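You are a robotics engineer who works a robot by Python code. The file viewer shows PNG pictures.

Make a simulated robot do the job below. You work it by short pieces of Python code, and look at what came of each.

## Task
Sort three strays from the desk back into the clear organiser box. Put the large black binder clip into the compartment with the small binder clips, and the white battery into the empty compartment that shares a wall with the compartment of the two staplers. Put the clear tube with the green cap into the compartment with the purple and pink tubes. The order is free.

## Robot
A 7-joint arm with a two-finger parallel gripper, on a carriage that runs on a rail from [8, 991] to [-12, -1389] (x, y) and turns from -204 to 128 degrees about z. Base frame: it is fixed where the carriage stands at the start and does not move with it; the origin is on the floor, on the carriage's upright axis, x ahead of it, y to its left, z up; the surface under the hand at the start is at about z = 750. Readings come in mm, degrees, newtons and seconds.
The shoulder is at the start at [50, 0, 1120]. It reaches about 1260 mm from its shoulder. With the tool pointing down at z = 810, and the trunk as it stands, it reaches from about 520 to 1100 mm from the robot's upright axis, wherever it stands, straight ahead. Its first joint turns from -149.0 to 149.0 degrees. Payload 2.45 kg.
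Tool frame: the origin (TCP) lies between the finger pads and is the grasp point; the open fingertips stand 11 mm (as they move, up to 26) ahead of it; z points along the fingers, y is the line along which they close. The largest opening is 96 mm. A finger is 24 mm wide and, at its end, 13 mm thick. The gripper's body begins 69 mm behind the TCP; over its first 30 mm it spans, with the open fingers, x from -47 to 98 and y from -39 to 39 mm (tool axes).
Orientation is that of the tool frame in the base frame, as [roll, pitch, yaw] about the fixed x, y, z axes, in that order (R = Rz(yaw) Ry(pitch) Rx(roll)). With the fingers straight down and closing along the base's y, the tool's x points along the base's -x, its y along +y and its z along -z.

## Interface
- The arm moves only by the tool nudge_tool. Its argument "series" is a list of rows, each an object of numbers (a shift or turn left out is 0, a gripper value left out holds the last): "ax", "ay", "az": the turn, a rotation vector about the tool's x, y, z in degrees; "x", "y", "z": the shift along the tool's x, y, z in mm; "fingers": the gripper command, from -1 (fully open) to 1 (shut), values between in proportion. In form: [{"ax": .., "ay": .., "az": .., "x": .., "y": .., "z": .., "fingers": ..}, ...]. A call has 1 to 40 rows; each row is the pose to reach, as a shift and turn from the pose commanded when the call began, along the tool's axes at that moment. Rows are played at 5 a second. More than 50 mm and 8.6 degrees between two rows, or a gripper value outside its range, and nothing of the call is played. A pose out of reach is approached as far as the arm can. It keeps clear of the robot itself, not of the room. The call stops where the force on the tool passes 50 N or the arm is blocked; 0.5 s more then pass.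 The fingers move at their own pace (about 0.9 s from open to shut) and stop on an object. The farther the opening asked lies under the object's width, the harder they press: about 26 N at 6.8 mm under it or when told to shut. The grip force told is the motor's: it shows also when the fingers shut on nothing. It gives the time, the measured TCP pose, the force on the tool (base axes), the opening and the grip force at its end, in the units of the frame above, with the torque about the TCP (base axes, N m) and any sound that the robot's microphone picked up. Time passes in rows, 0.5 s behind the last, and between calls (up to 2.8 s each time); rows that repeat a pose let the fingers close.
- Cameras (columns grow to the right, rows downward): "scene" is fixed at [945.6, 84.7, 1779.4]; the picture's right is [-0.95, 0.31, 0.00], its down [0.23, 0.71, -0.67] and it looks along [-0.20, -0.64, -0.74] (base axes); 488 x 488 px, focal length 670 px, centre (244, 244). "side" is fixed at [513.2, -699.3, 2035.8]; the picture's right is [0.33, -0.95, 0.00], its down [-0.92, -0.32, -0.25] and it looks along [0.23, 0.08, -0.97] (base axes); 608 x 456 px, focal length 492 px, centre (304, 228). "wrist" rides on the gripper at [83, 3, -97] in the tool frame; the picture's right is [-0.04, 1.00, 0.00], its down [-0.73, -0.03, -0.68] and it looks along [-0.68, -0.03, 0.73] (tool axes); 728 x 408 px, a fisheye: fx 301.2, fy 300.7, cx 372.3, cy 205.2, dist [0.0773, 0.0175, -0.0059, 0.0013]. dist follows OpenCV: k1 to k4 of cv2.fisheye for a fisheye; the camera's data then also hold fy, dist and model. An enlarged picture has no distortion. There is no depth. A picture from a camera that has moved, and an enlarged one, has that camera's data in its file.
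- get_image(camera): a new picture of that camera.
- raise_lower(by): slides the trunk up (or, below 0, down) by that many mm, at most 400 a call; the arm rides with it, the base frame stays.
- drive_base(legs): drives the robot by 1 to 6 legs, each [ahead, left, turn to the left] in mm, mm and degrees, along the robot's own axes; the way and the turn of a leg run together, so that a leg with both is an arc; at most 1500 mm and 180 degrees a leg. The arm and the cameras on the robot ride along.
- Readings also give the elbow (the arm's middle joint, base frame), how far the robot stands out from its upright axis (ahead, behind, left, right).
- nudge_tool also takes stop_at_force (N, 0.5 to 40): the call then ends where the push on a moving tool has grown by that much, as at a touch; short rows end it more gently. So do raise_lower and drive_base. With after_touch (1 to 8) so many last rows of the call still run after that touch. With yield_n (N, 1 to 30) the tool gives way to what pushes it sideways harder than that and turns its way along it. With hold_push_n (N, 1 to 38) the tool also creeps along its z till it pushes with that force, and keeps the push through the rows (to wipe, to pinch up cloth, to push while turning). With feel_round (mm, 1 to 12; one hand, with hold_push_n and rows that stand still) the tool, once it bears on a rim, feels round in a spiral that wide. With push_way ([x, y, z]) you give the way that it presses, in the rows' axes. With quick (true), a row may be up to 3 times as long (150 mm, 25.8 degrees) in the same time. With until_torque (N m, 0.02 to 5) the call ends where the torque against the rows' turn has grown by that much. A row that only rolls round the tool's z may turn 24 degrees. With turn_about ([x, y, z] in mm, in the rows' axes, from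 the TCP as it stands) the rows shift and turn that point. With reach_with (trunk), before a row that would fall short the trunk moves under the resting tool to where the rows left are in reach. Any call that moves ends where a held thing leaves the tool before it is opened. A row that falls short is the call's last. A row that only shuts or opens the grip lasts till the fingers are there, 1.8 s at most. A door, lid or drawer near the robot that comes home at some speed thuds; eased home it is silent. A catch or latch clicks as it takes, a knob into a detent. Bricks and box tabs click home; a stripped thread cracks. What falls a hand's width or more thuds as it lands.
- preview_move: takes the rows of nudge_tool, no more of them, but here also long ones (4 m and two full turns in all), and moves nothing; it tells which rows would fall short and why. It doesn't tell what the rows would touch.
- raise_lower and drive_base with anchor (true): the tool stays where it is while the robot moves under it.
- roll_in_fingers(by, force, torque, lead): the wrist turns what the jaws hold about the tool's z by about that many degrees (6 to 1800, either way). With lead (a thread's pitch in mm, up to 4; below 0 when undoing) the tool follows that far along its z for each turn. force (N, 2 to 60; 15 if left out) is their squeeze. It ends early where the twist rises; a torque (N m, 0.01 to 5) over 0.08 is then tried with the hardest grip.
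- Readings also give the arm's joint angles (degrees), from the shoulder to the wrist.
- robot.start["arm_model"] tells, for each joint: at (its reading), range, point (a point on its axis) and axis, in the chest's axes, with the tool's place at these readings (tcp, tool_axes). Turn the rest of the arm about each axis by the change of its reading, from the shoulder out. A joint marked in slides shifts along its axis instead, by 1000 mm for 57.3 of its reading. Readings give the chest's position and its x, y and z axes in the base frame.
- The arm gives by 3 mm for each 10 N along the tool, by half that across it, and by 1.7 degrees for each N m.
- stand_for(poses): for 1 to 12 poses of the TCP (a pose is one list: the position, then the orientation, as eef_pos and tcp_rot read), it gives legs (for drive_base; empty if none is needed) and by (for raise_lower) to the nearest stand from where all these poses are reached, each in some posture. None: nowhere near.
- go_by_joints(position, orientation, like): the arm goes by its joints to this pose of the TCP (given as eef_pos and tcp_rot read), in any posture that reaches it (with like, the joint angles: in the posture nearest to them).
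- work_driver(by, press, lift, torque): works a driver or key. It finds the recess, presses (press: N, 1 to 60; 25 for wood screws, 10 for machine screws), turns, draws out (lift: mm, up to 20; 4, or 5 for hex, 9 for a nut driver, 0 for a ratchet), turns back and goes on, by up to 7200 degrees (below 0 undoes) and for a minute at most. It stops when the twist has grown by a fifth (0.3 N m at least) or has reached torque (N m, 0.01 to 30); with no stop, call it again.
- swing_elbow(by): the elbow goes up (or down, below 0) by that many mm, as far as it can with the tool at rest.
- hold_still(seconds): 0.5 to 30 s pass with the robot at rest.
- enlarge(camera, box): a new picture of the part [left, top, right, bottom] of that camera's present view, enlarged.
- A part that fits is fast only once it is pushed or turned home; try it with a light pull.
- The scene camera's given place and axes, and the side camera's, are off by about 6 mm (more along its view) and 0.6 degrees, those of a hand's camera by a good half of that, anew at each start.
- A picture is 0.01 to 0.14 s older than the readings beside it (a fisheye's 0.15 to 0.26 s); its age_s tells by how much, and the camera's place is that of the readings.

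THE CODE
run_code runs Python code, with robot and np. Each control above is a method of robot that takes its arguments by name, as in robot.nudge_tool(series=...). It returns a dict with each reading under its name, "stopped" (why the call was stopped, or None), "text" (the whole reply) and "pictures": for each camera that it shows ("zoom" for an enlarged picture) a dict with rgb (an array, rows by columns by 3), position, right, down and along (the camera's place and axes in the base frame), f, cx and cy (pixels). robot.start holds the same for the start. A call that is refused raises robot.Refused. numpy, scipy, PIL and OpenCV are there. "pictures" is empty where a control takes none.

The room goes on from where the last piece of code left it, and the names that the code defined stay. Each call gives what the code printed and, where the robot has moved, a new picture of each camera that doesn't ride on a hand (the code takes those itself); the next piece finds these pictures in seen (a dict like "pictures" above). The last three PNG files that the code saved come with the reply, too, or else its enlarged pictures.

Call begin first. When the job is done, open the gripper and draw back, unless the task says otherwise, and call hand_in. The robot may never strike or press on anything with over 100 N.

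Request:
begin()

```text
The code runs in /workdir/runs/start0.
time_s: 0.0
eef_pos: [911.8, -19.6, 1110.3]
tcp_rot: [180.0, 0.0, -180.0]
ft_force: [0.0, 0.5, -0.2]
torque: [-0.01, 0.0, -0.04]
width: 95.8
grip_force: 0.1
joint angles: [1.3, 103.5, 12.3, 12.3, 0.0, -103.5, -1.3]
elbow: [818.6, -19.1, 1303.4]
trunk travel left (down, up): [-625.0, 85.0]
robot x, y, heading: [-1.3, -1.8, -0.1]
stands out: [960.0, 219.0, 1202.0, 1600.0]
chest position: [-0.0, 0.3, 1120.2]
chest axes: [[1.0, 0.0, 0.0], [0.0, 1.0, 0.0], [0.0, 0.0, 1.0]]
at 0 s; pictures: scene, side
```

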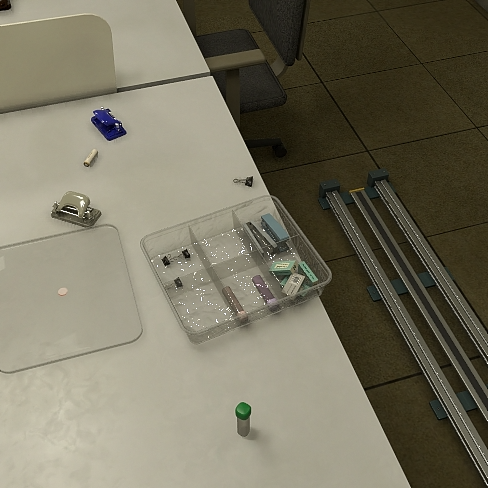

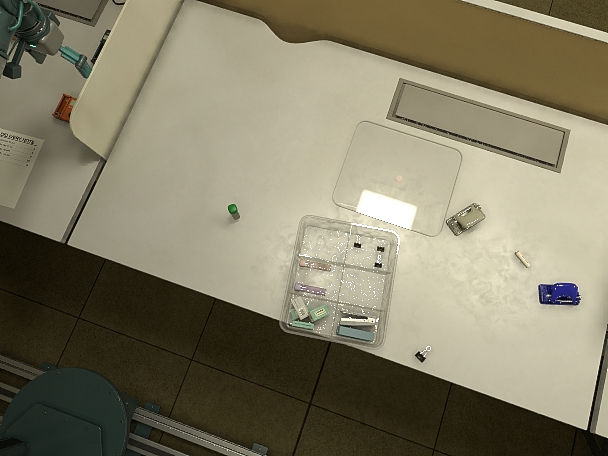

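```python
print(robot.start.keys())
for k,v in robot.start.items():
    if k not in ('pictures',): print(k, v)
for c,p in robot.start['pictures'].items():
    print(c, {k:v for k,v in p.items() if k!='rgb'})
r1=robot.enlarge(camera='side',box=[270,200,420,350])
r2=robot.enlarge(camera='scene',box=[130,170,340,380])
print(r1['text'])
```

```text
dict_keys(['stopped', 'text', 'time_s', 'eef_pos', 'tcp_rot', 'ft_force', 'torque', 'width', 'grip_force', 'joint angles', 'elbow', 'trunk travel left (down, up)', 'robot x, y, heading', 'stands out', 'chest position', 'chest axes', 'pictures', 'arm_model'])
stopped None
text time_s: 0.0
eef_pos: [911.8, -19.6, 1110.3]
tcp_rot: [180.0, 0.0, -180.0]
ft_force: [0.0, 0.5, -0.2]
torque: [-0.01, 0.0, -0.04]
width: 95.8
grip_force: 0.1
joint angles: [1.3, 103.5, 12.3, 12.3, 0.0, -103.5, -1.3]
elbow: [818.6, -19.1, 1303.4]
trunk travel left (down, up): [-625.0, 85.0]
robot x, y, heading: [-1.3, -1.8, -0.1]
stands out: [960.0, 219.0, 1202.0, 1600.0]
chest position: [-0.0, 0.3, 1120.2]
chest axes: [[1.0, 0.0, 0.0], [0.0, 1.0, 0.0], [0.0, 0.0, 1.0]]
time_s 0.0
eef_pos [911.8, -19.6, 1110.3]
tcp_rot [180.0, 0.0, -180.0]
ft_force [0.0, 0.5, -0.2]
torque [-0.01, 0.0, -0.04]
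width 95.8
grip_force 0.1
joint angles [1.3, 103.5, 12.3, 12.3, 0.0, -103.5, -1.3]
elbow [818.6, -19.1, 1303.4]
trunk travel left (down, up) [-625.0, 85.0]
robot x, y, heading [-1.3, -1.8, -0.1]
stands out [960.0, 219.0, 1202.0, 1600.0]
chest position [-0.0, 0.3, 1120.2]
chest axes [[1.0, 0.0, 0.0], [0.0, 1.0, 0.0], [0.0, 0.0, 1.0]]
arm_model {'at': [1.32, 103.5, 12.26, 12.26, 0.0, -103.5, -1.32], 'range': [[-147.0, 147.0], [38.0, 138.0], [0.0, 17.0], [0.0, 17.0], [-164.0, 164.0], [-115.0, 115.0], [-172.0, 172.0]], 'point': [[50.0, 0.0, -130.0], [50.0, 0.0, 0.0], [588.5, -12.4, 129.3], [815.9, -17.7, 183.9], [815.9, -17.7, 183.9], [913.1, -19.9, 207.3], [913.1, -19.9, 142.3]], 'axis': [[0.0, 0.0, -1.0], [-0.0231, -0.9997, 0.0], [0.9721, -0.0225, 0.2335], [0.9721, -0.0225, 0.2335], [0.9721, -0.0225, 0.2335], [-0.0231, -0.9997, 0.0], [0.0, 0.0, -1.0]], 'slides': [False, False, True, True, False, False, False], 'tcp': [913.1, -19.9, -9.3], 'tool_axes': [[-1.0, 0.0001, 0.0], [0.0001, 1.0, 0.0], [0.0, 0.0, -1.0]]}
scene {'position': array([ 945.6,   84.7, 1779.4]), 'right': array([-0.9521,  0.3057,  0.    ]), 'down': array([ 0.2276,  0.7089, -0.6676]), 'along': array([-0.2041, -0.6356, -0.7445]), 'f': 670.4, 'cx': 244.0, 'cy': 244.0, 'age_s': 0.037}
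wrist {'position': array([ 828.5,  -18.7, 1206.7]), 'right': array([3.950e-02, 9.992e-01, 6.000e-04]), 'down': array([ 0.7335, -0.0293,  0.6791]), 'along': array([ 0.6785, -0.0265, -0.7341]), 'f': 301.2, 'cx': 372.3, 'cy': 205.2, 'fy': 300.7, 'dist': array([ 0.0773,  0.0175, -0.0059,  0.0013]), 'model': 'fisheye', 'age_s': 0.179}
side {'position': array([ 513.2, -699.3, 2035.8]), 'right': array([ 0.3265, -0.9452,  0.    ]), 'down': array([-0.916 , -0.3164, -0.2465]), 'along': array([ 0.233 ,  0.0805, -0.9691]), 'f': 492.0, 'cx': 304.0, 'cy': 228.0, 'age_s': 0.049}
3.04 times; it has an f, cx and cy of its own
at 0 s; pictures: 002_zoom.png, 003_zoom.png
```

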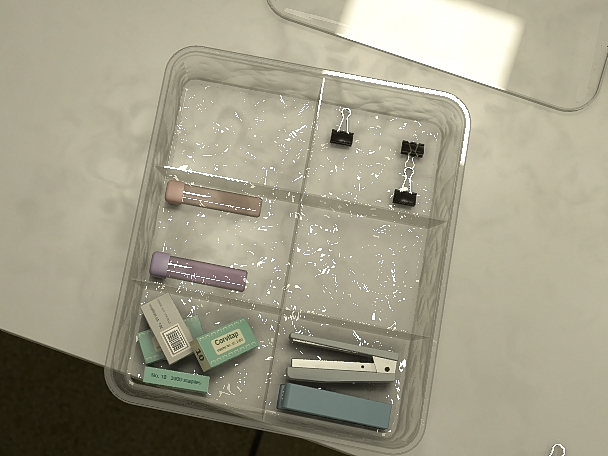

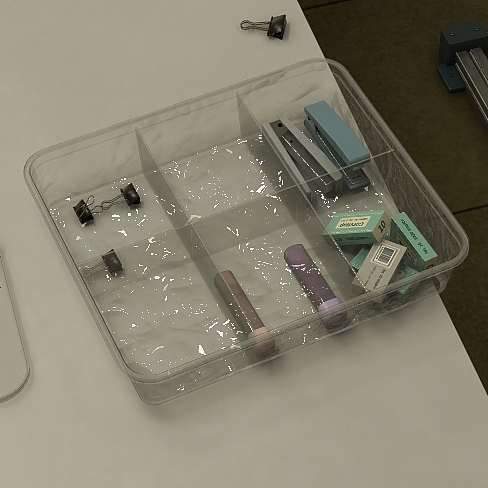

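```python
import cv2
from PIL import Image
from scipy.spatial.transform import Rotation as Rot
np.set_printoptions(precision=2,suppress=True)
def ray(p,u,v):
    if p.get('model')=='fisheye':
        K=np.array([[p['f'],0,p['cx']],[0,p['fy'],p['cy']],[0,0,1.]])
        x,y=cv2.fisheye.undistortPoints(np.array([[[u,v]]],float),K,np.array(p['dist'],float).reshape(4,1))[0,0]
    else:
        x=(u-p['cx'])/p['f']; y=(v-p['cy'])/p.get('fy',p['f'])
    d=x*np.array(p['right'])+y*np.array(p['down'])+np.array(p['along'])
    return np.array(p['position'],float), d/np.linalg.norm(d)
def onz(p,u,v,z):
    o,d=ray(p,u,v); return o+d*(z-o[2])/d[2]
def tri(*obs):
    A=np.zeros((3,3));b=np.zeros(3);rs=[]
    for p,u,v in obs:
        o,d=ray(p,u,v); M=np.eye(3)-np.outer(d,d);A+=M;b+=M@o;rs.append((o,M))
    X=np.linalg.solve(A,b)
    return X,[round(float(np.linalg.norm(M@(X-o))),1) for o,M in rs]
def proj(p,X):
    d=np.array(X,float)-p['position']; x=d@p['right'];y=d@p['down'];z=d@p['along']
    if p.get('model')=='fisheye':
        r=np.hypot(x,y);th=np.arctan2(r,z);k=p['dist']
        t=th*(1+k[0]*th**2+k[1]*th**4+k[2]*th**6+k[3]*th**8)
        return np.array([p['cx']+p['f']*t*x/r,p['cy']+p['fy']*t*y/r])
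    return np.array([p['cx']+p['f']*x/z,p['cy']+p.get('fy',p['f'])*y/z])
def save(p,name): Image.fromarray(np.asarray(p['rgb']).astype(np.uint8)).save(name)
S0=robot.start['pictures']['scene'];D0=robot.start['pictures']['side']
Zbox_side=r1['pictures']['zoom'];Zbox_scene=r2['pictures']['zoom']
zs={}
for n,(a,b) in dict(tube=((243,419),(234,211)),clip=((243,181),(424,353)),batt=((91,158),(521,258))).items():
    print(n,tri((S0,*a),(D0,*b)))
    z1=robot.enlarge(camera='scene',box=[a[0]-40,a[1]-40,a[0]+40,a[1]+40])['pictures']['zoom']
    z2=robot.enlarge(camera='side',box=[b[0]-40,b[1]-30,b[0]+40,b[1]+30])['pictures']['zoom']
    zs[n]=(z1,z2)
    im=np.zeros((488,488+608,3),np.uint8); im[:z1['rgb'].shape[0],:z1['rgb'].shape[1]]=z1['rgb']; im[:z2['rgb'].shape[0],488:488+z2['rgb'].shape[1]]=z2['rgb']
    Image.fromarray(im).save(n+'.png')
    print(z1['rgb'].shape,z2['rgb'].shape)
```

```text
tube (array([ 793.8 , -404.13,  787.09]), [3.4, 3.4])
(488, 488, 3) (456, 608, 3)
clip (array([ 609.09, -985.62,  743.73]), [4.7, 4.7])
(488, 488, 3) (456, 608, 3)
batt (array([  925.67, -1159.61,   753.99]), [6.0, 6.0])
(488, 488, 3) (456, 608, 3)
at 0 s; pictures: tube.png, clip.png, batt.png
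```

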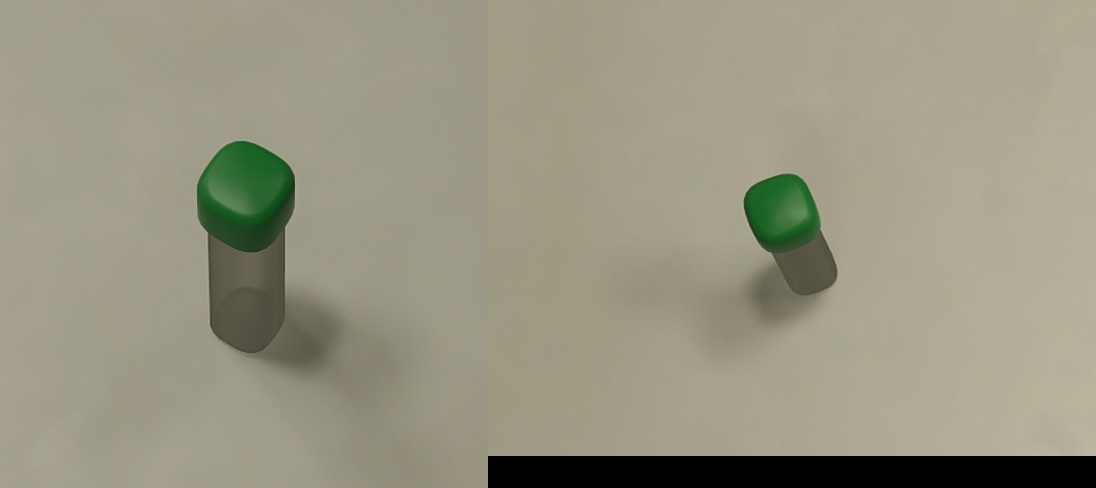

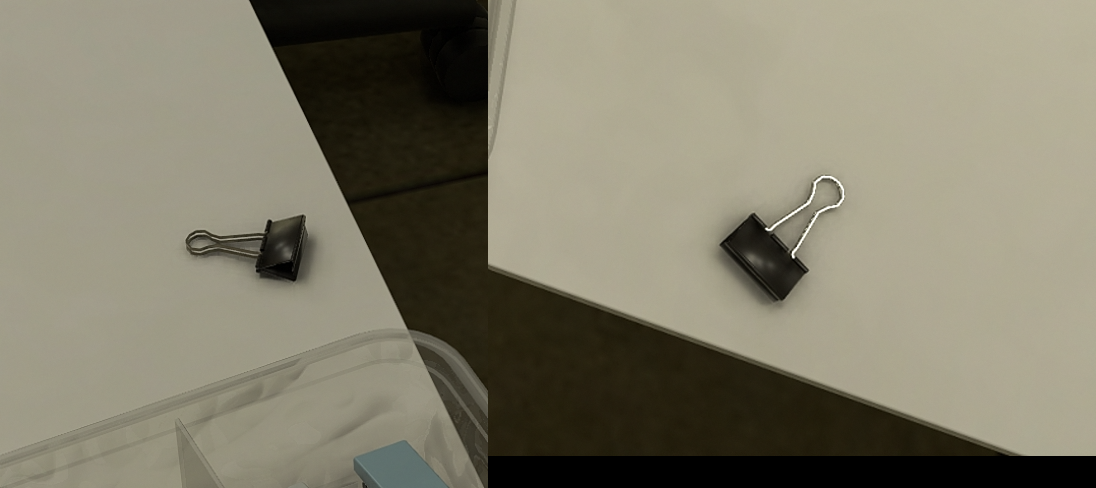

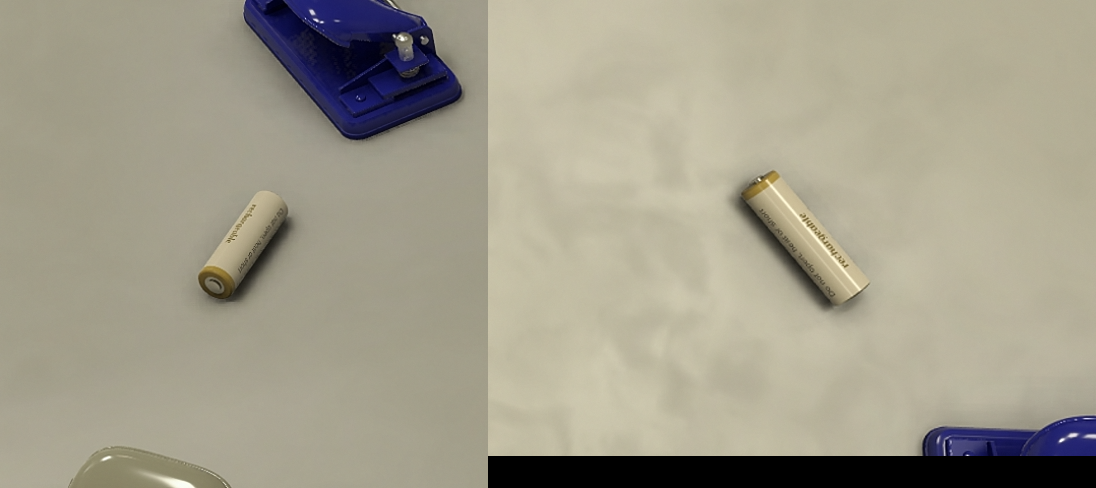

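```python
W0=robot.get_image(camera='wrist')['pictures']['wrist']; save(W0,'w.png')
z=robot.enlarge(camera='side',box=[0,0,240,180])['pictures']['zoom']; save(z,'z1.png')
z2=robot.enlarge(camera='scene',box=[0,0,240,240])['pictures']['zoom']; save(z2,'z2.png')
for uv in [(105,159),(183,0),(66,241),(590,430),(280,320)]:
    print(uv,onz(D0,*uv,750))
for uv in [(115,92),(0,112),(213,75),(410,487)]:
    print(uv,onz(S0,*uv,750))
# box corners (rim)
a=Zbox_side;b=Zbox_scene
for n,(pa,pb) in dict(wallmid_far=((324,73),(76,277)),x1=((302,198),(174,235)),x2=((281,313),(281,192))).items():
    print(n,tri((a,*pa),(b,*pb)))
```

```text
(105, 159) [828.83  -1.48 750.  ]
(183, 0) [1381.35   -8.05  750.  ]
(66, 241) [580.22  -1.62 750.  ]
(590, 430) [  569.32 -1418.72   750.  ]
(280, 320) [ 571.19 -613.88  750.  ]
(115, 92) [  819.78 -1399.44   750.  ]
(0, 112) [ 1109.51 -1403.76   750.  ]
(213, 75) [  557.12 -1395.32   750.  ]
(410, 487) [ 572.7  -231.43  750.  ]
wallmid_far (array([ 858.89, -707.26,  784.04]), [6.7, 6.7])
x1 (array([ 760.5 , -727.66,  773.46]), [4.0, 4.0])
x2 (array([ 661.49, -741.11,  778.88]), [4.4, 4.4])
at 0 s; pictures: w.png, z1.png, z2.png
```

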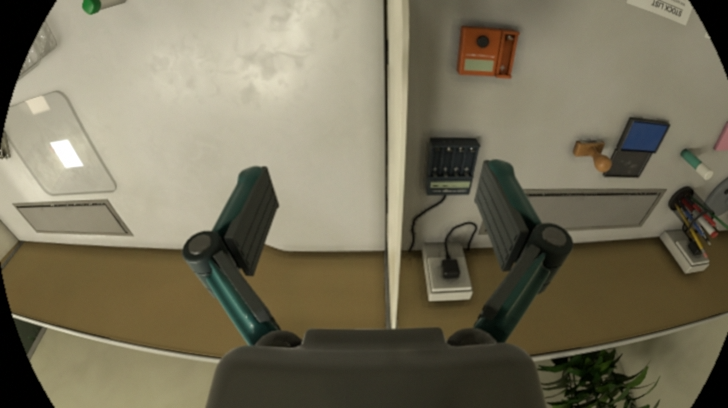

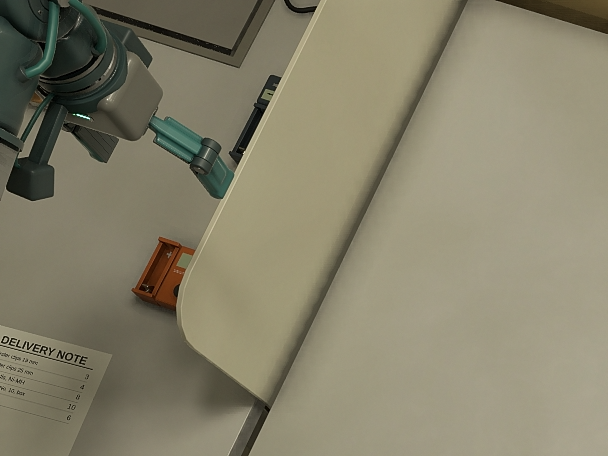

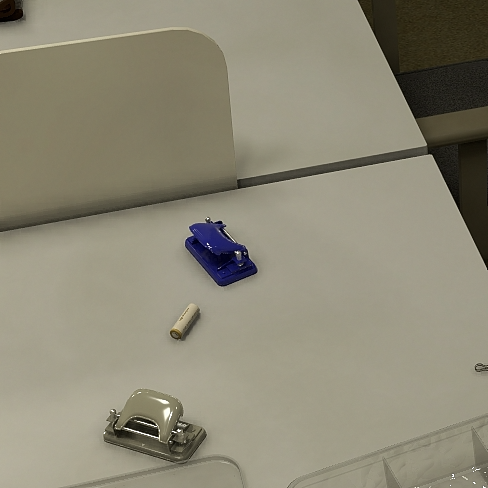

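```python
def ony(p,u,v,y):
    o,d=ray(p,u,v); return o+d*(y-o[1])/d[1]
print(ony(z,325,0,-3),ony(z,200,245,-3),ony(z,180,320,-3))
print(ony(z2,0,53,-1400),ony(z2,170,28,-1400))
for n,uv in dict(c1=(180,45),c2=(470,97),c3=(425,452),c4=(103,400)).items(): print(n,onz(a,*uv,800))
for n,uv in dict(c1=(130,385),c2=(22,160),c3=(332,57),c4=(472,255)).items(): print(n,onz(b,*uv,800))
print(robot.stand_for(poses=[[794,-404,800,180,0,180],[794,-404,950,180,0,180]]))
print(robot.stand_for(poses=[[609,-985,755,180,0,180],[926,-1160,755,180,0,180],[720,-780,760,180,0,180]]))
```

```text
[1180.19   -3.    981.64] [895.7   -3.   982.69] [827.37  -3.   958.41]
[ 1049.56 -1400.     978.05] [  860.64 -1400.     976.  ]
c1 [ 844.06 -585.54  800.  ]
c2 [ 881.18 -833.78  800.  ]
c3 [ 587.5  -882.15  800.  ]
c4 [ 541.59 -624.06  800.  ]
c1 [ 839.51 -577.56  800.  ]
c2 [ 869.57 -827.63  800.  ]
c3 [ 576.63 -865.89  800.  ]
c4 [ 545.65 -614.87  800.  ]
{'stopped': None, 'text': 'legs: [[-0.6, -68.8, 0.0]]\nby: 0.0', 'legs': [[-0.6, -68.8, 0.0]], 'by': 0.0, 'pictures': {}}
{'stopped': None, 'text': 'legs: [[-7.4, -890.0, 0.0]]\nby: 0.0', 'legs': [[-7.4, -890.0, 0.0]], 'by': 0.0, 'pictures': {}}
at 0 s; pictures: scene, side
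```

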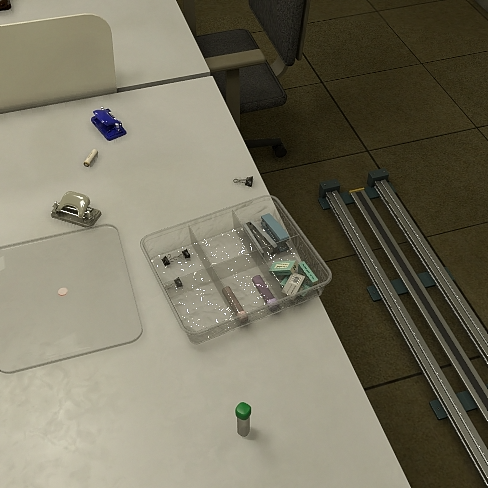

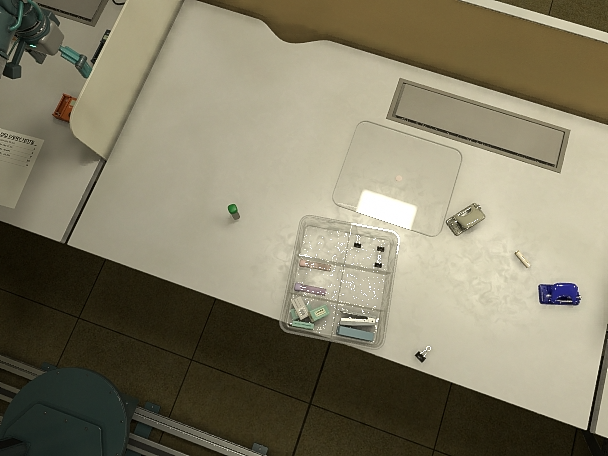

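```python
r=robot.drive_base(legs=[[-6,-720,0]]); print(r['text'])
W1=robot.get_image(camera='wrist')['pictures']['wrist']; save(W1,'w.png')
```

```text
time_s: 4.2
eef_pos: [907.2, -747.1, 1111.7]
tcp_rot: [179.9, 0.1, -179.7]
ft_force: [-0.6, 0.0, 0.7]
torque: [0.05, -0.02, -0.03]
width: 95.8
grip_force: 0.1
joint angles: [1.3, 103.5, 12.3, 12.3, 0.0, -103.5, -1.3]
elbow: [808.5, -747.4, 1306.3]
trunk travel left (down, up): [-625.0, 85.0]
robot x, y, heading: [-6.2, -732.6, 0.2]
stands out: [960.0, 219.0, 1935.0, 868.0]
chest position: [-6.8, -731.6, 1119.8]
chest axes: [[1.0, 0.0051, 0.0002], [-0.0051, 1.0, 0.0002], [-0.0002, -0.0002, 1.0]]
at 4 s; pictures: scene, side, w.png
```

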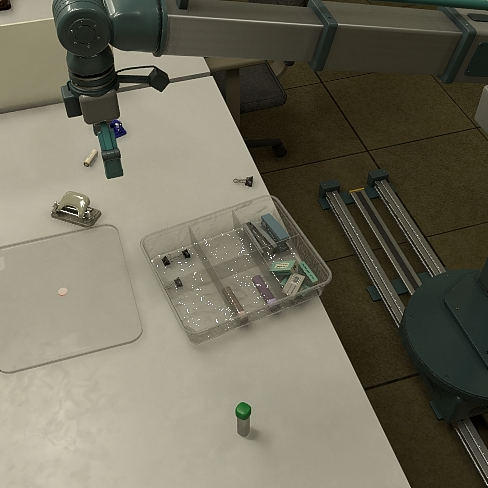

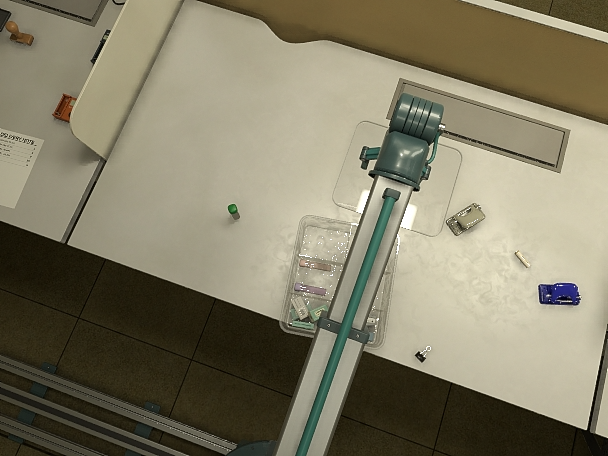

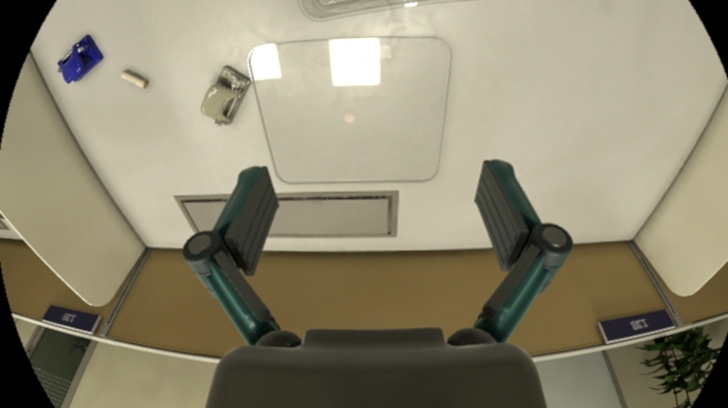

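```python
state={'r':r}
def Rm(rpy): return Rot.from_euler('xyz',rpy,degrees=True).as_matrix()
def Rdown(yaw=0,tilt=0):
    # yaw about base z from the standard pose
    return Rot.from_euler('z',yaw,degrees=True).as_matrix()@Rm([180,0,180])
def cur():
    r=state['r']; return np.array(r['eef_pos'],float),Rm(r['tcp_rot'])
def brief(r):
    print('t',r['time_s'],'pos',r['eef_pos'],'rot',r['tcp_rot'],'F',r['ft_force'],'T',r.get('torque'),'w',r['width'],'g',r['grip_force'],'stopped',r['stopped'],'J',r['joint angles'])
    for l in r['text'].split('\n'):
        if not l.startswith(('time_s','eef_pos','tcp_rot','ft_force','torque','width','grip_force','joint angles','elbow','trunk travel','robot x','stands out','chest','at ')): print('   >',l)
def mkrows(P,R=None,step=25,astep=5,fingers=None,hold=0):
    p0,R0=cur()
    if R is None: R=R0
    d=R0.T@(np.array(P,float)-p0); rv=Rot.from_matrix(R0.T@R).as_rotvec(degrees=True)
    n=int(max(1,np.ceil(np.linalg.norm(d)/step),np.ceil(np.linalg.norm(rv)/astep)))
    rows=[]
    for i in list(range(1,n+1))+[n]*hold:
        s=i/n
        row=dict(x=float(d[0]*s),y=float(d[1]*s),z=float(d[2]*s),ax=float(rv[0]*s),ay=float(rv[1]*s),az=float(rv[2]*s))
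        if fingers is not None: row['fingers']=float(fingers)
        rows.append(row)
    return rows
def goto(P,R=None,step=25,astep=5,fingers=None,hold=0,quiet=False,**kw):
    rows=mkrows(P,R,step,astep,fingers,hold)
    assert len(rows)<=40,len(rows)
    r=robot.nudge_tool(series=rows,**kw); state['r']=r
    if not quiet or r['stopped']: brief(r)
    return r
def grip(f,n=1):
    r=robot.nudge_tool(series=[dict(fingers=float(f))]*n); state['r']=r; brief(r); return r
def fw(w): return 1-2*w/96.
def wrist(name='w.png'):
    p=robot.get_image(camera='wrist')['pictures']['wrist']
    if name: save(p,name)
    return p
def zoom(cam,box,name=None):
    p=robot.enlarge(camera=cam,box=[int(x) for x in box])['pictures']['zoom']
    if name: save(p,name)
    return p
print(robot.preview_move(series=mkrows([680,-740,950],Rdown(0)))['text'])
goto([680,-740,950],Rdown(0),step=30)
W2=wrist()
```

```text
every row is in reach
t 6.8 pos [679.8, -741.2, 949.0] rot [179.9, 0.2, -179.7] F [-0.2, -0.3, 0.2] T [-0.02, 0.02, 0.02] w 95.8 g 0.0 stopped None J [1.2, 94.1, 5.1, 5.1, 0.0, -94.1, -1.2]
   > joints allow a turn about the tool's z of: [170.0, -170.0]
at 7 s; pictures: scene, side, w.png
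```

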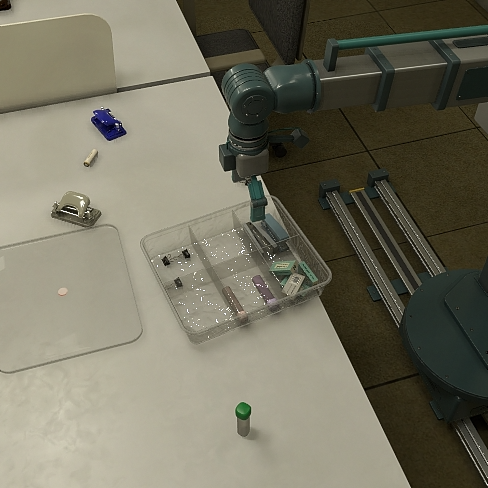

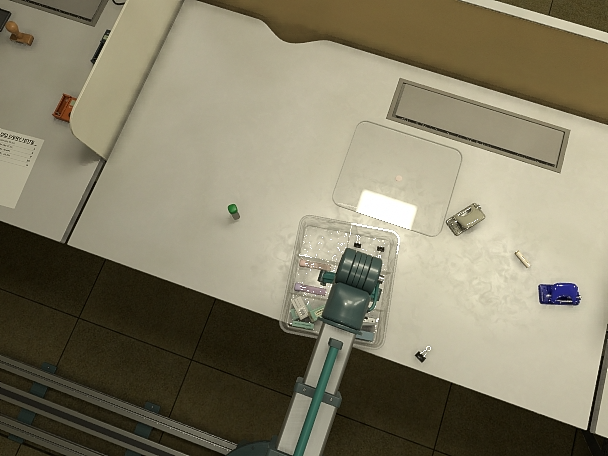

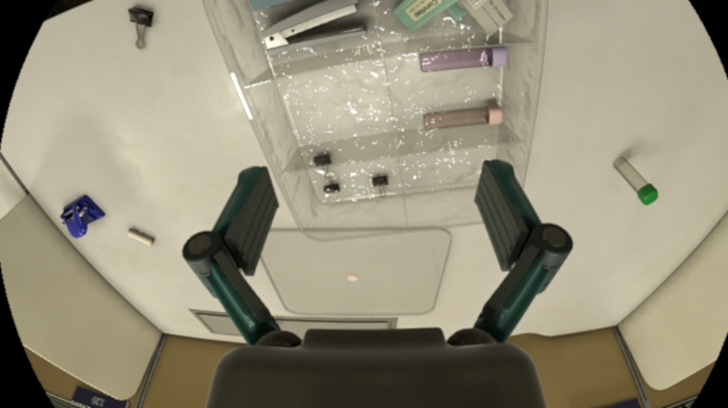

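```python
A1=zoom('wrist',[200,0,580,250],'a1.png')
goto([600,-640,930],Rdown(0),step=30)
W3=wrist('w.png')
A2=zoom('wrist',[130,0,530,280],'a2.png')
print(A1['rgb'].shape,{k:v for k,v in A1.items() if k!='rgb'})
```

```text
t 8.5 pos [599.8, -638.0, 930.8] rot [-179.7, -0.2, 179.8] F [0.3, -0.2, 0.8] T [0.02, -0.03, 0.0] w 95.8 g 0.1 stopped None J [-9.2, 92.8, 3.0, 3.0, -0.3, -93.0, 9.8]
   > joints allow a turn about the tool's z of: [160.0, -180.0]
(728, 728, 3) {'position': array([ 594.9, -740.6, 1045.6]), 'right': array([0.03, 1.  , 0.  ]), 'down': array([ 0.73, -0.02,  0.68]), 'along': array([ 0.68, -0.02, -0.73]), 'f': 449.5, 'cx': 321.4, 'cy': 526.8, 'age_s': 0.171}
at 8 s; pictures: scene, side, a1.png, w.png, a2.png
```

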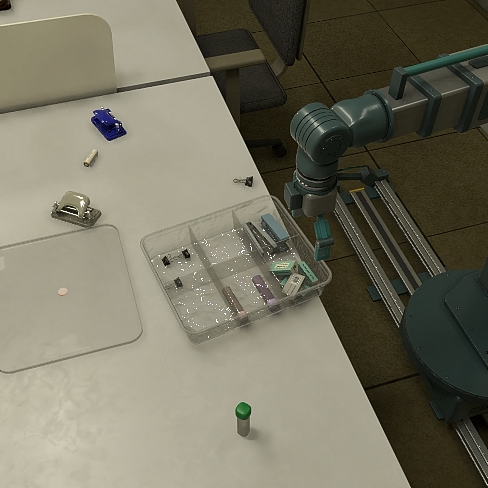

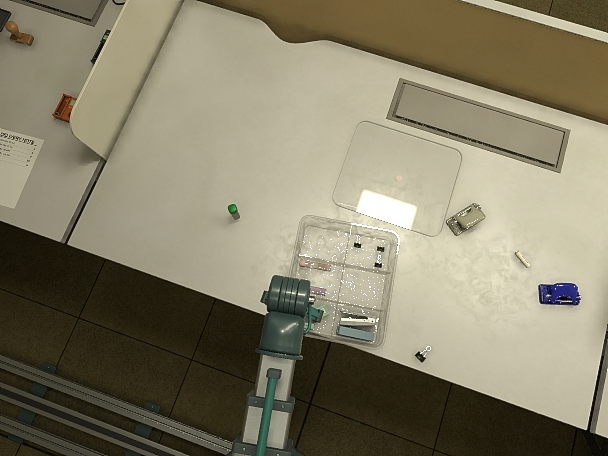

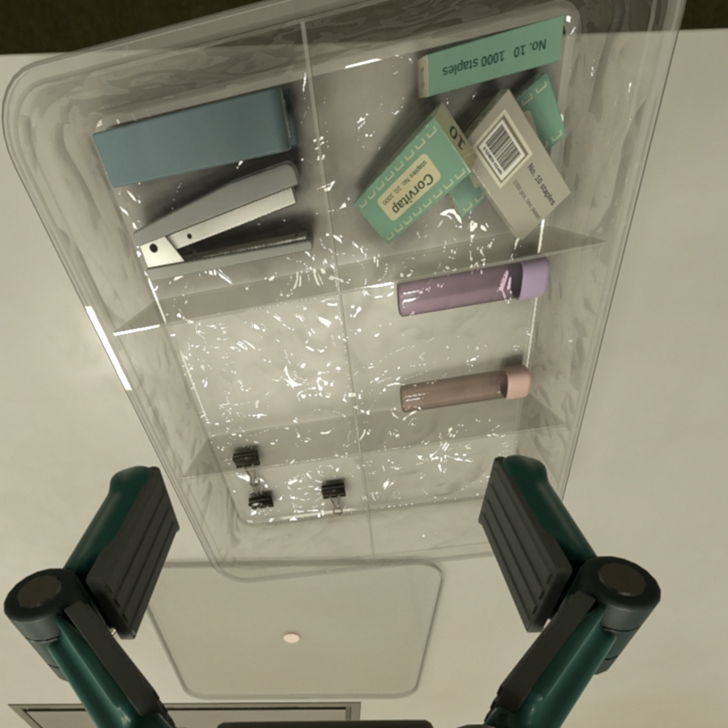

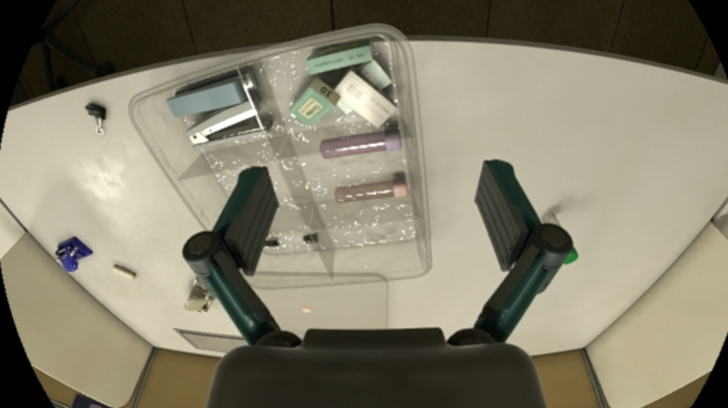

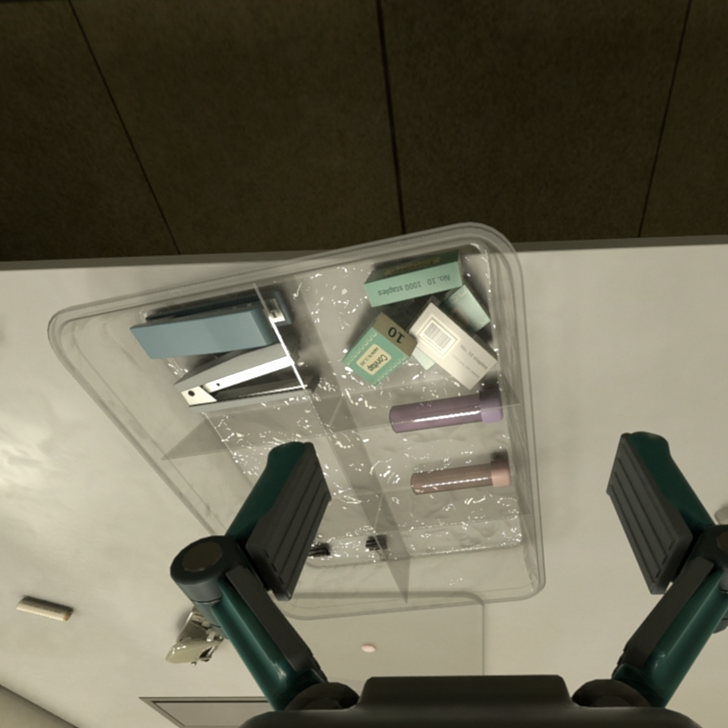

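```python
for n,(p,q) in dict(d1L=((114,334),(163,459)),d1R=((606,241),(520,404)),longN=((303,22),(256,285)),longF=((373,556),(407,601)),
   smallclip=((333,488),(376,542)),purpleEnd=((400,299),(391,420)),purpleCap=((549,277),(502,405)),pinkEnd=((402,398),(412,483)),pinkCap=((530,381),(510,472)),liddot=((291,637),(368,648))).items():
    print(n,tri((A1,*p),(A2,*q)))
for zz in (790,800,810,820):
    print(zz,[onz(A1,*uv,zz)[:2] for uv in [(183,477),(567,428),(5,95),(225,578),(600,330),(100,340)]],[onz(A2,*uv,zz)[:2] for uv in [(50,325),(535,400),(543,590)]])
print(tri((W2,141,237),(W3,124,271),(S0,91,158),(D0,521,258)))
print(tri((W2,141,16),(W3,96,110),(zs['clip'][0],283,248),(zs['clip'][1],762-488,258)))
print(tri((W2,648,195),(zs['tube'][0],246,178),(zs['tube'][1],780-488,208)))
print(tri((W2,621,163),(zs['tube'][0],247,320),(zs['tube'][1],812-488,270)))
```

```text
d1L (array([ 679.96, -854.35,  798.1 ]), [0.6, 0.6])
d1R (array([ 644.43, -609.15,  802.2 ]), [0.7, 0.7])
longN (array([ 571.96, -745.88,  800.46]), [0.9, 0.9])
longF (array([ 857.34, -707.46,  799.17]), [0.8, 0.8])
smallclip (array([ 822.75, -738.32,  753.46]), [0.1, 0.1])
purpleEnd (array([ 676.48, -697.78,  764.75]), [0.3, 0.3])
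purpleCap (array([ 666.79, -616.32,  766.66]), [0.9, 0.9])
pinkEnd (array([ 739.91, -690.61,  762.22]), [0.2, 0.2])
pinkCap (array([ 728.93, -608.72,  765.28]), [0.4, 0.4])
liddot (array([1038.87, -789.85,  752.47]), [0.3, 0.3])
790 [array([ 780.9 , -843.94]), array([ 750.29, -587.22]), array([ 586.22, -870.01]), array([ 889.6 , -833.75]), array([ 688.92, -589.77]), array([ 685.25, -867.42])] [array([ 590.84, -875.  ]), array([ 649.7, -597.7]), array([ 858.23, -574.37])]
800 [array([ 773.62, -839.9 ]), array([ 744.21, -593.22]), array([ 586.56, -864.95]), array([ 878.07, -830.1 ]), array([ 685.24, -595.67]), array([ 681.71, -862.46])] [array([ 587.64, -864.94]), array([ 644.01, -599.36]), array([ 843.73, -577.01])]
810 [array([ 766.34, -835.85]), array([ 738.13, -599.22]), array([ 586.9 , -859.89]), array([ 866.54, -826.46]), array([ 681.56, -601.57]), array([ 678.18, -857.5 ])] [array([ 584.44, -854.88]), array([ 638.32, -601.02]), array([ 829.23, -579.66])]
820 [array([ 759.07, -831.81]), array([ 732.05, -605.22]), array([ 587.24, -854.82]), array([ 855.01, -822.82]), array([ 677.88, -607.47]), array([ 674.64, -852.54])] [array([ 581.24, -844.83]), array([ 632.63, -602.68]), array([ 814.72, -582.31])]
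(array([  926.1 , -1158.56,   754.55]), [1.6, 0.5, 6.2, 5.8])
(array([ 599.58, -975.93,  747.33]), [3.0, 3.0, 7.0, 4.3])
(array([ 793.39, -405.78,  821.56]), [2.8, 4.2, 1.8])
(array([ 793.47, -403.75,  751.46]), [4.3, 5.4, 5.7])
at 8 s; pictures: none, as the robot has not moved
```

```python
bc=np.array([714.7,-726.7]); ba=np.radians(7.7); bu=np.array([np.cos(ba),np.sin(ba)]); bv=np.array([-np.sin(ba),np.cos(ba)])
def B(u,v,z): return np.r_[bc+u*bu+v*bv,z]
def toB(P): d=np.array(P)[:2]-bc; return np.array([d@bu,d@bv,P[2]])
goto([700,-700,950],Rdown(0),step=30)
r=robot.drive_base(legs=[[-1.5,-190,0]]); state['r']=r; brief(r); print(r['robot x, y, heading'])
e1=onz(zs['batt'][1],759-488,183,756); e2=onz(zs['batt'][1],853-488,294,756); print(e1,e2,np.linalg.norm(e1-e2),np.degrees(np.arctan2(*(e1-e2)[[1,0]])))
e1=onz(zs['batt'][0],215,284,756); e2=onz(zs['batt'][0],271,206,756); print(e1,e2,np.linalg.norm(e1-e2),np.degrees(np.arctan2(*(e1-e2)[[1,0]])))
```

```text
t 9.8 pos [700.0, -702.3, 950.2] rot [-179.9, -0.4, 179.8] F [-0.2, 0.0, 0.7] T [-0.02, -0.03, 0.02] w 95.8 g 0.1 stopped None J [-2.3, 94.0, 5.7, 5.7, -0.1, -94.4, 2.8]
   > joints allow a turn about the tool's z of: [170.0, -170.0]
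t 11.6 pos [698.4, -895.2, 951.0] rot [179.6, -0.1, 179.8] F [-0.8, -0.3, -0.4] T [0.0, -0.02, -0.02] w 95.8 g 0.1 stopped None J [-2.2, 94.1, 5.7, 5.7, 0.3, -94.2, 2.7]
[-8.2, -924.2, 0.3]
[  942.72 -1147.4    756.  ] [  914.96 -1187.01   756.  ] 48.36757073448219 54.975804440254386
[  934.8  -1132.74   756.  ] [  907.34 -1171.13   756.  ] 47.203324070620596 54.422560492870616
at 12 s; pictures: scene, side
```

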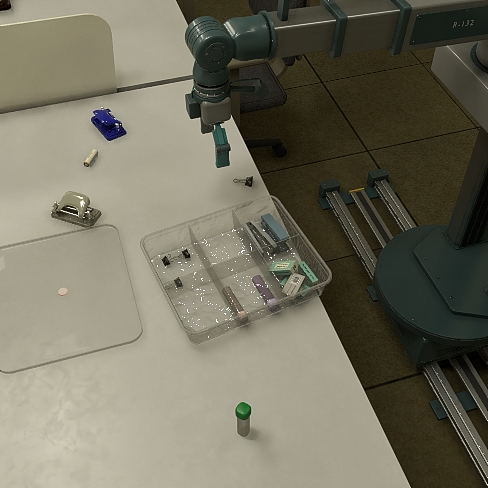

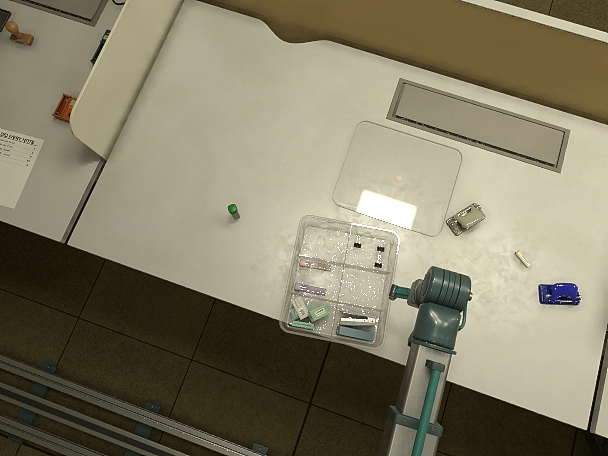

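```python
goto([926,-1158.5,900],Rdown(54.7),step=25)
Wb0=wrist(None); Zb0=zoom('wrist',[290,20,450,180],'a1.png')
goto([926,-1158.5,830],Rdown(54.7),step=20,fingers=fw(40),hold=2)
Wb1=wrist(); Zb1=zoom('wrist',[290,60,450,220],'a2.png')
```

```text
t 15.1 pos [926.3, -1157.6, 900.7] rot [179.9, 0.0, -125.4] F [0.8, 0.5, 0.2] T [-0.01, 0.0, -0.03] w 95.8 g 0.0 stopped None J [15.1, 89.8, 13.0, 13.0, 0.0, -90.0, -69.4]
   > joints allow a turn about the tool's z of: [240.0, -100.0]
t 16.8 pos [926.2, -1159.3, 828.5] rot [179.9, 0.0, -125.4] F [-0.2, 0.1, -0.8] T [-0.02, 0.0, 0.01] w 40.2 g 0.2 stopped None J [15.2, 85.3, 13.1, 13.1, 0.0, -85.4, -69.5]
   > mean force: [0.09, 0.29, -0.1]
   > joints allow a turn about the tool's z of: [240.0, -100.0]
at 17 s; pictures: scene, side, a1.png, w.png, a2.png
```

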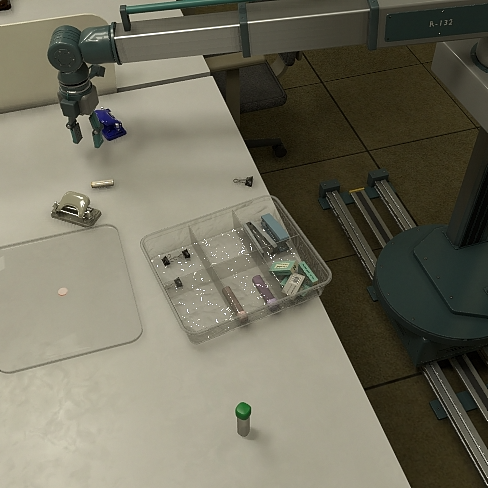

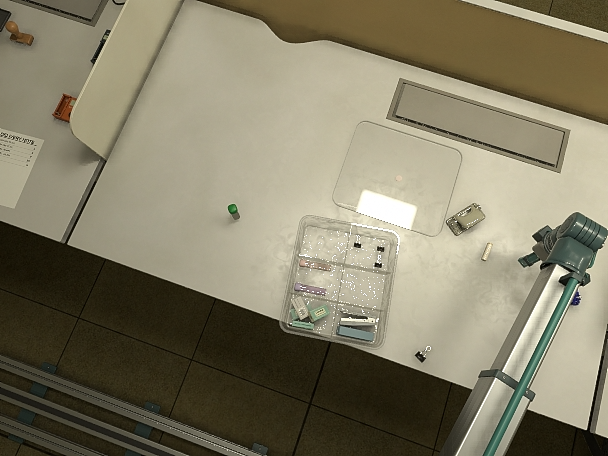

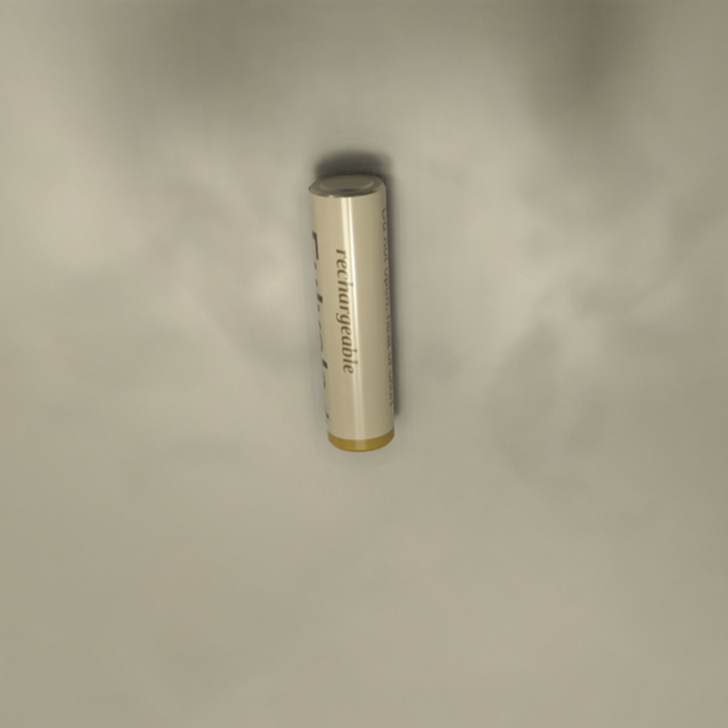

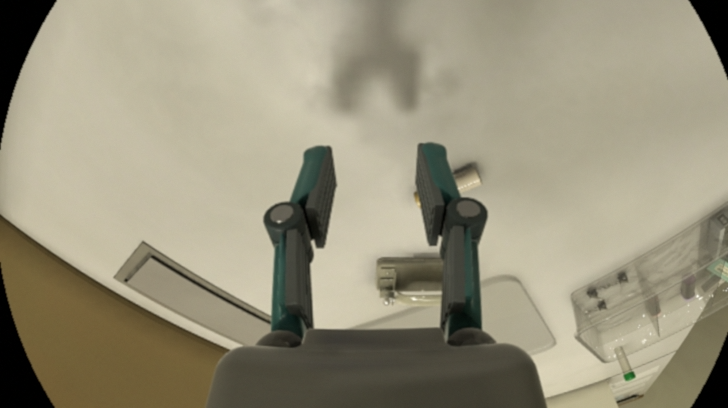

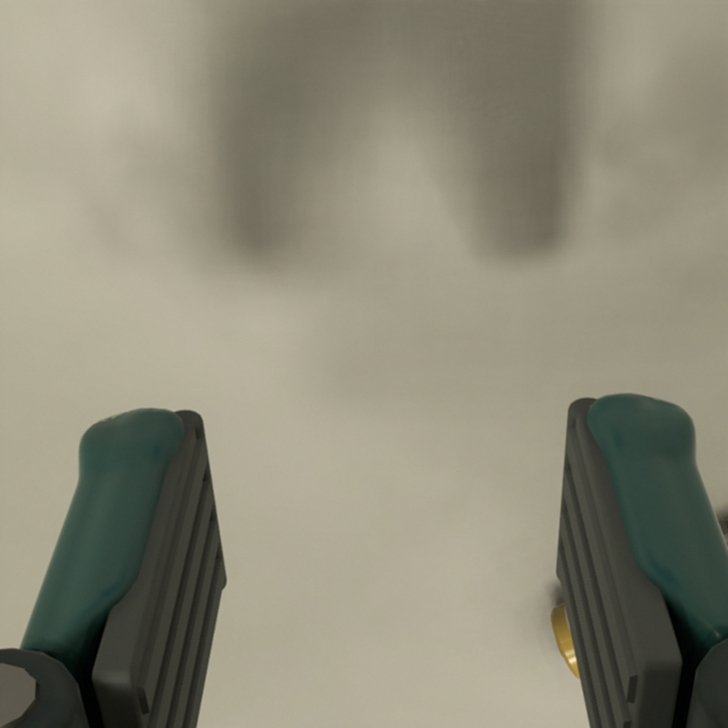

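```python
sa=zoom('side',[447,221,527,281]); 
goto([926,-1158.5,900],Rdown(54.7),step=20)
r=robot.hold_still(seconds=2); state['r']=r; brief(r)
sb=zoom('side',[447,221,527,281]); sc=zoom('scene',[63,143,143,223],'a2.png')
Image.fromarray(np.hstack([sa['rgb'],sb['rgb']])).save('a1.png')
Wb2=wrist()
```

```text
t 18.3 pos [924.2, -1157.6, 899.6] rot [179.9, 0.0, -125.4] F [0.4, 0.6, -0.6] T [0.0, 0.01, 0.03] w 40.2 g 0.1 stopped None J [15.1, 89.8, 13.0, 13.0, 0.0, -89.9, -69.4]
   > joints allow a turn about the tool's z of: [240.0, -100.0]
t 20.3 pos [924.2, -1157.8, 899.6] rot [179.9, 0.0, -125.4] F [0.6, 0.0, 0.4] T [0.01, -0.01, -0.01] w 40.2 g 0.0 stopped None J [15.1, 89.8, 13.0, 13.0, 0.0, -89.9, -69.4]
   > mean force: [-0.06, 0.08, -0.2]
at 20 s; pictures: scene, side, a2.png, a1.png, w.png
```

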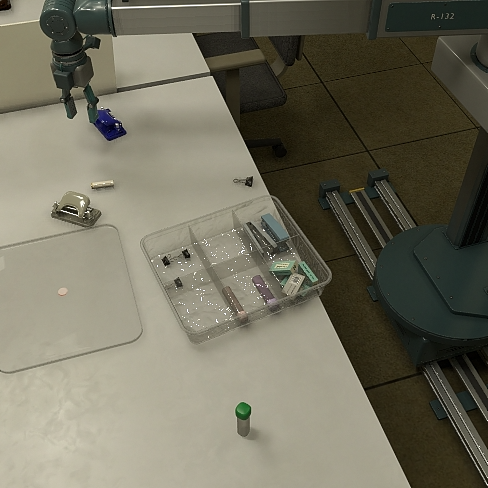

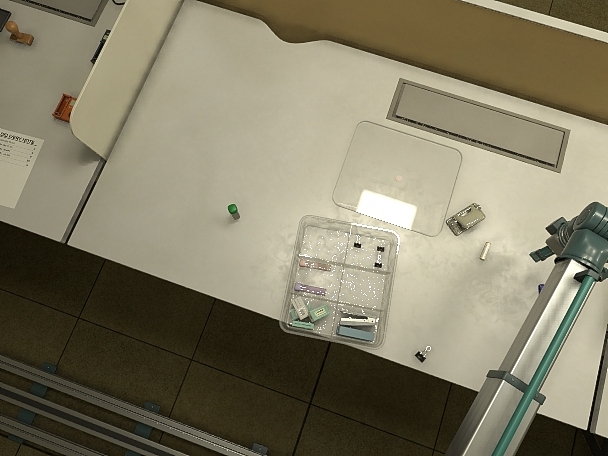

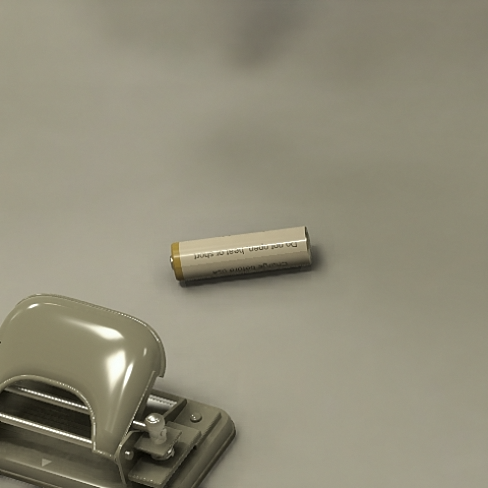

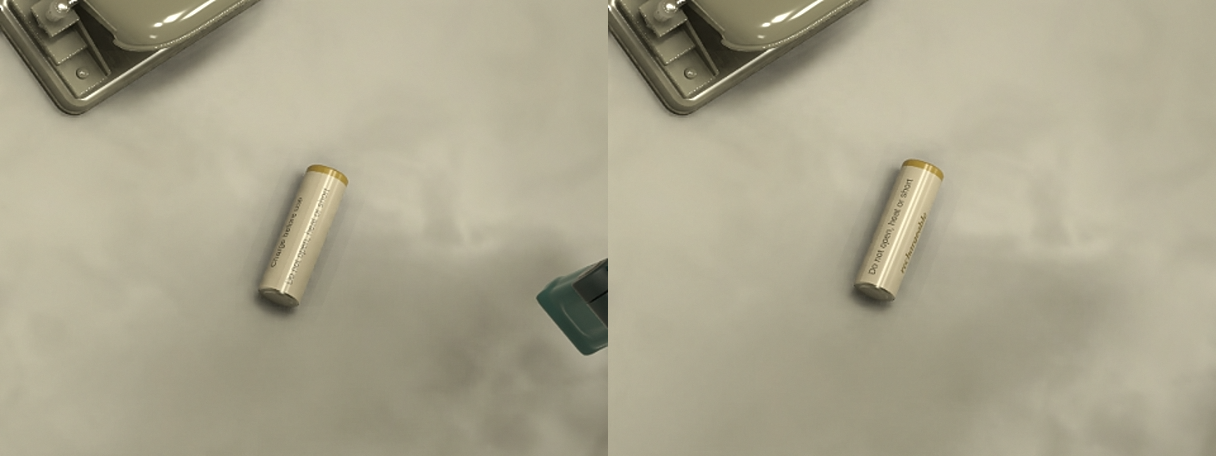

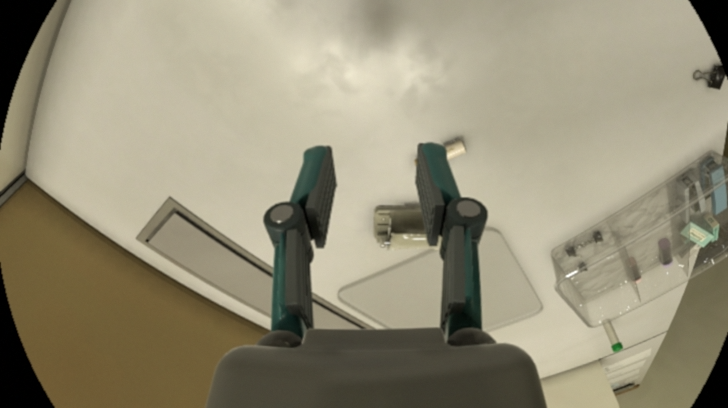

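```python
# old position by wrist for calibration
o1=onz(Zb0,346,186,757);o2=onz(Zb0,361,437,757); print('old wrist',o1,o2,(o1+o2)/2,np.linalg.norm(o1-o2))
e1=onz(sb,923-608,172,756); e2=onz(sb,874-608,292,756); print(e1,e2,(e1+e2)/2,np.degrees(np.arctan2(*(e1-e2)[[1,0]])))
c=(e1+e2)/2+np.array([-3,8.5,0]); yaw=np.degrees(np.arctan2(*(e1-e2)[[1,0]]))
goto([c[0],c[1],900],Rdown(yaw),step=25)
Z1=zoom('wrist',[290,20,450,180])
r=robot.hold_still(seconds=3); state['r']=r
Z2=zoom('wrist',[290,20,450,180])
Image.fromarray(np.hstack([Z1['rgb'],Z2['rgb']])).save('a1.png')
```

```text
old wrist [  914.9  -1179.98   757.  ] [  942.5  -1140.41   757.  ] [  928.7  -1160.19   757.  ] 48.24351081308148
[  940.66 -1071.23   756.  ] [  893.47 -1065.34   756.  ] [  917.06 -1068.28   756.  ] -7.111884151570556
t 23.4 pos [914.2, -1061.4, 899.7] rot [-179.6, 0.3, 173.2] F [0.4, -0.1, -0.4] T [-0.02, 0.02, 0.04] w 40.2 g 0.0 stopped None J [9.1, 89.8, 12.1, 12.1, -0.4, -89.5, -2.0]
   > joints allow a turn about the tool's z of: [170.0, -170.0]
at 26 s; pictures: scene, side, a1.png
```

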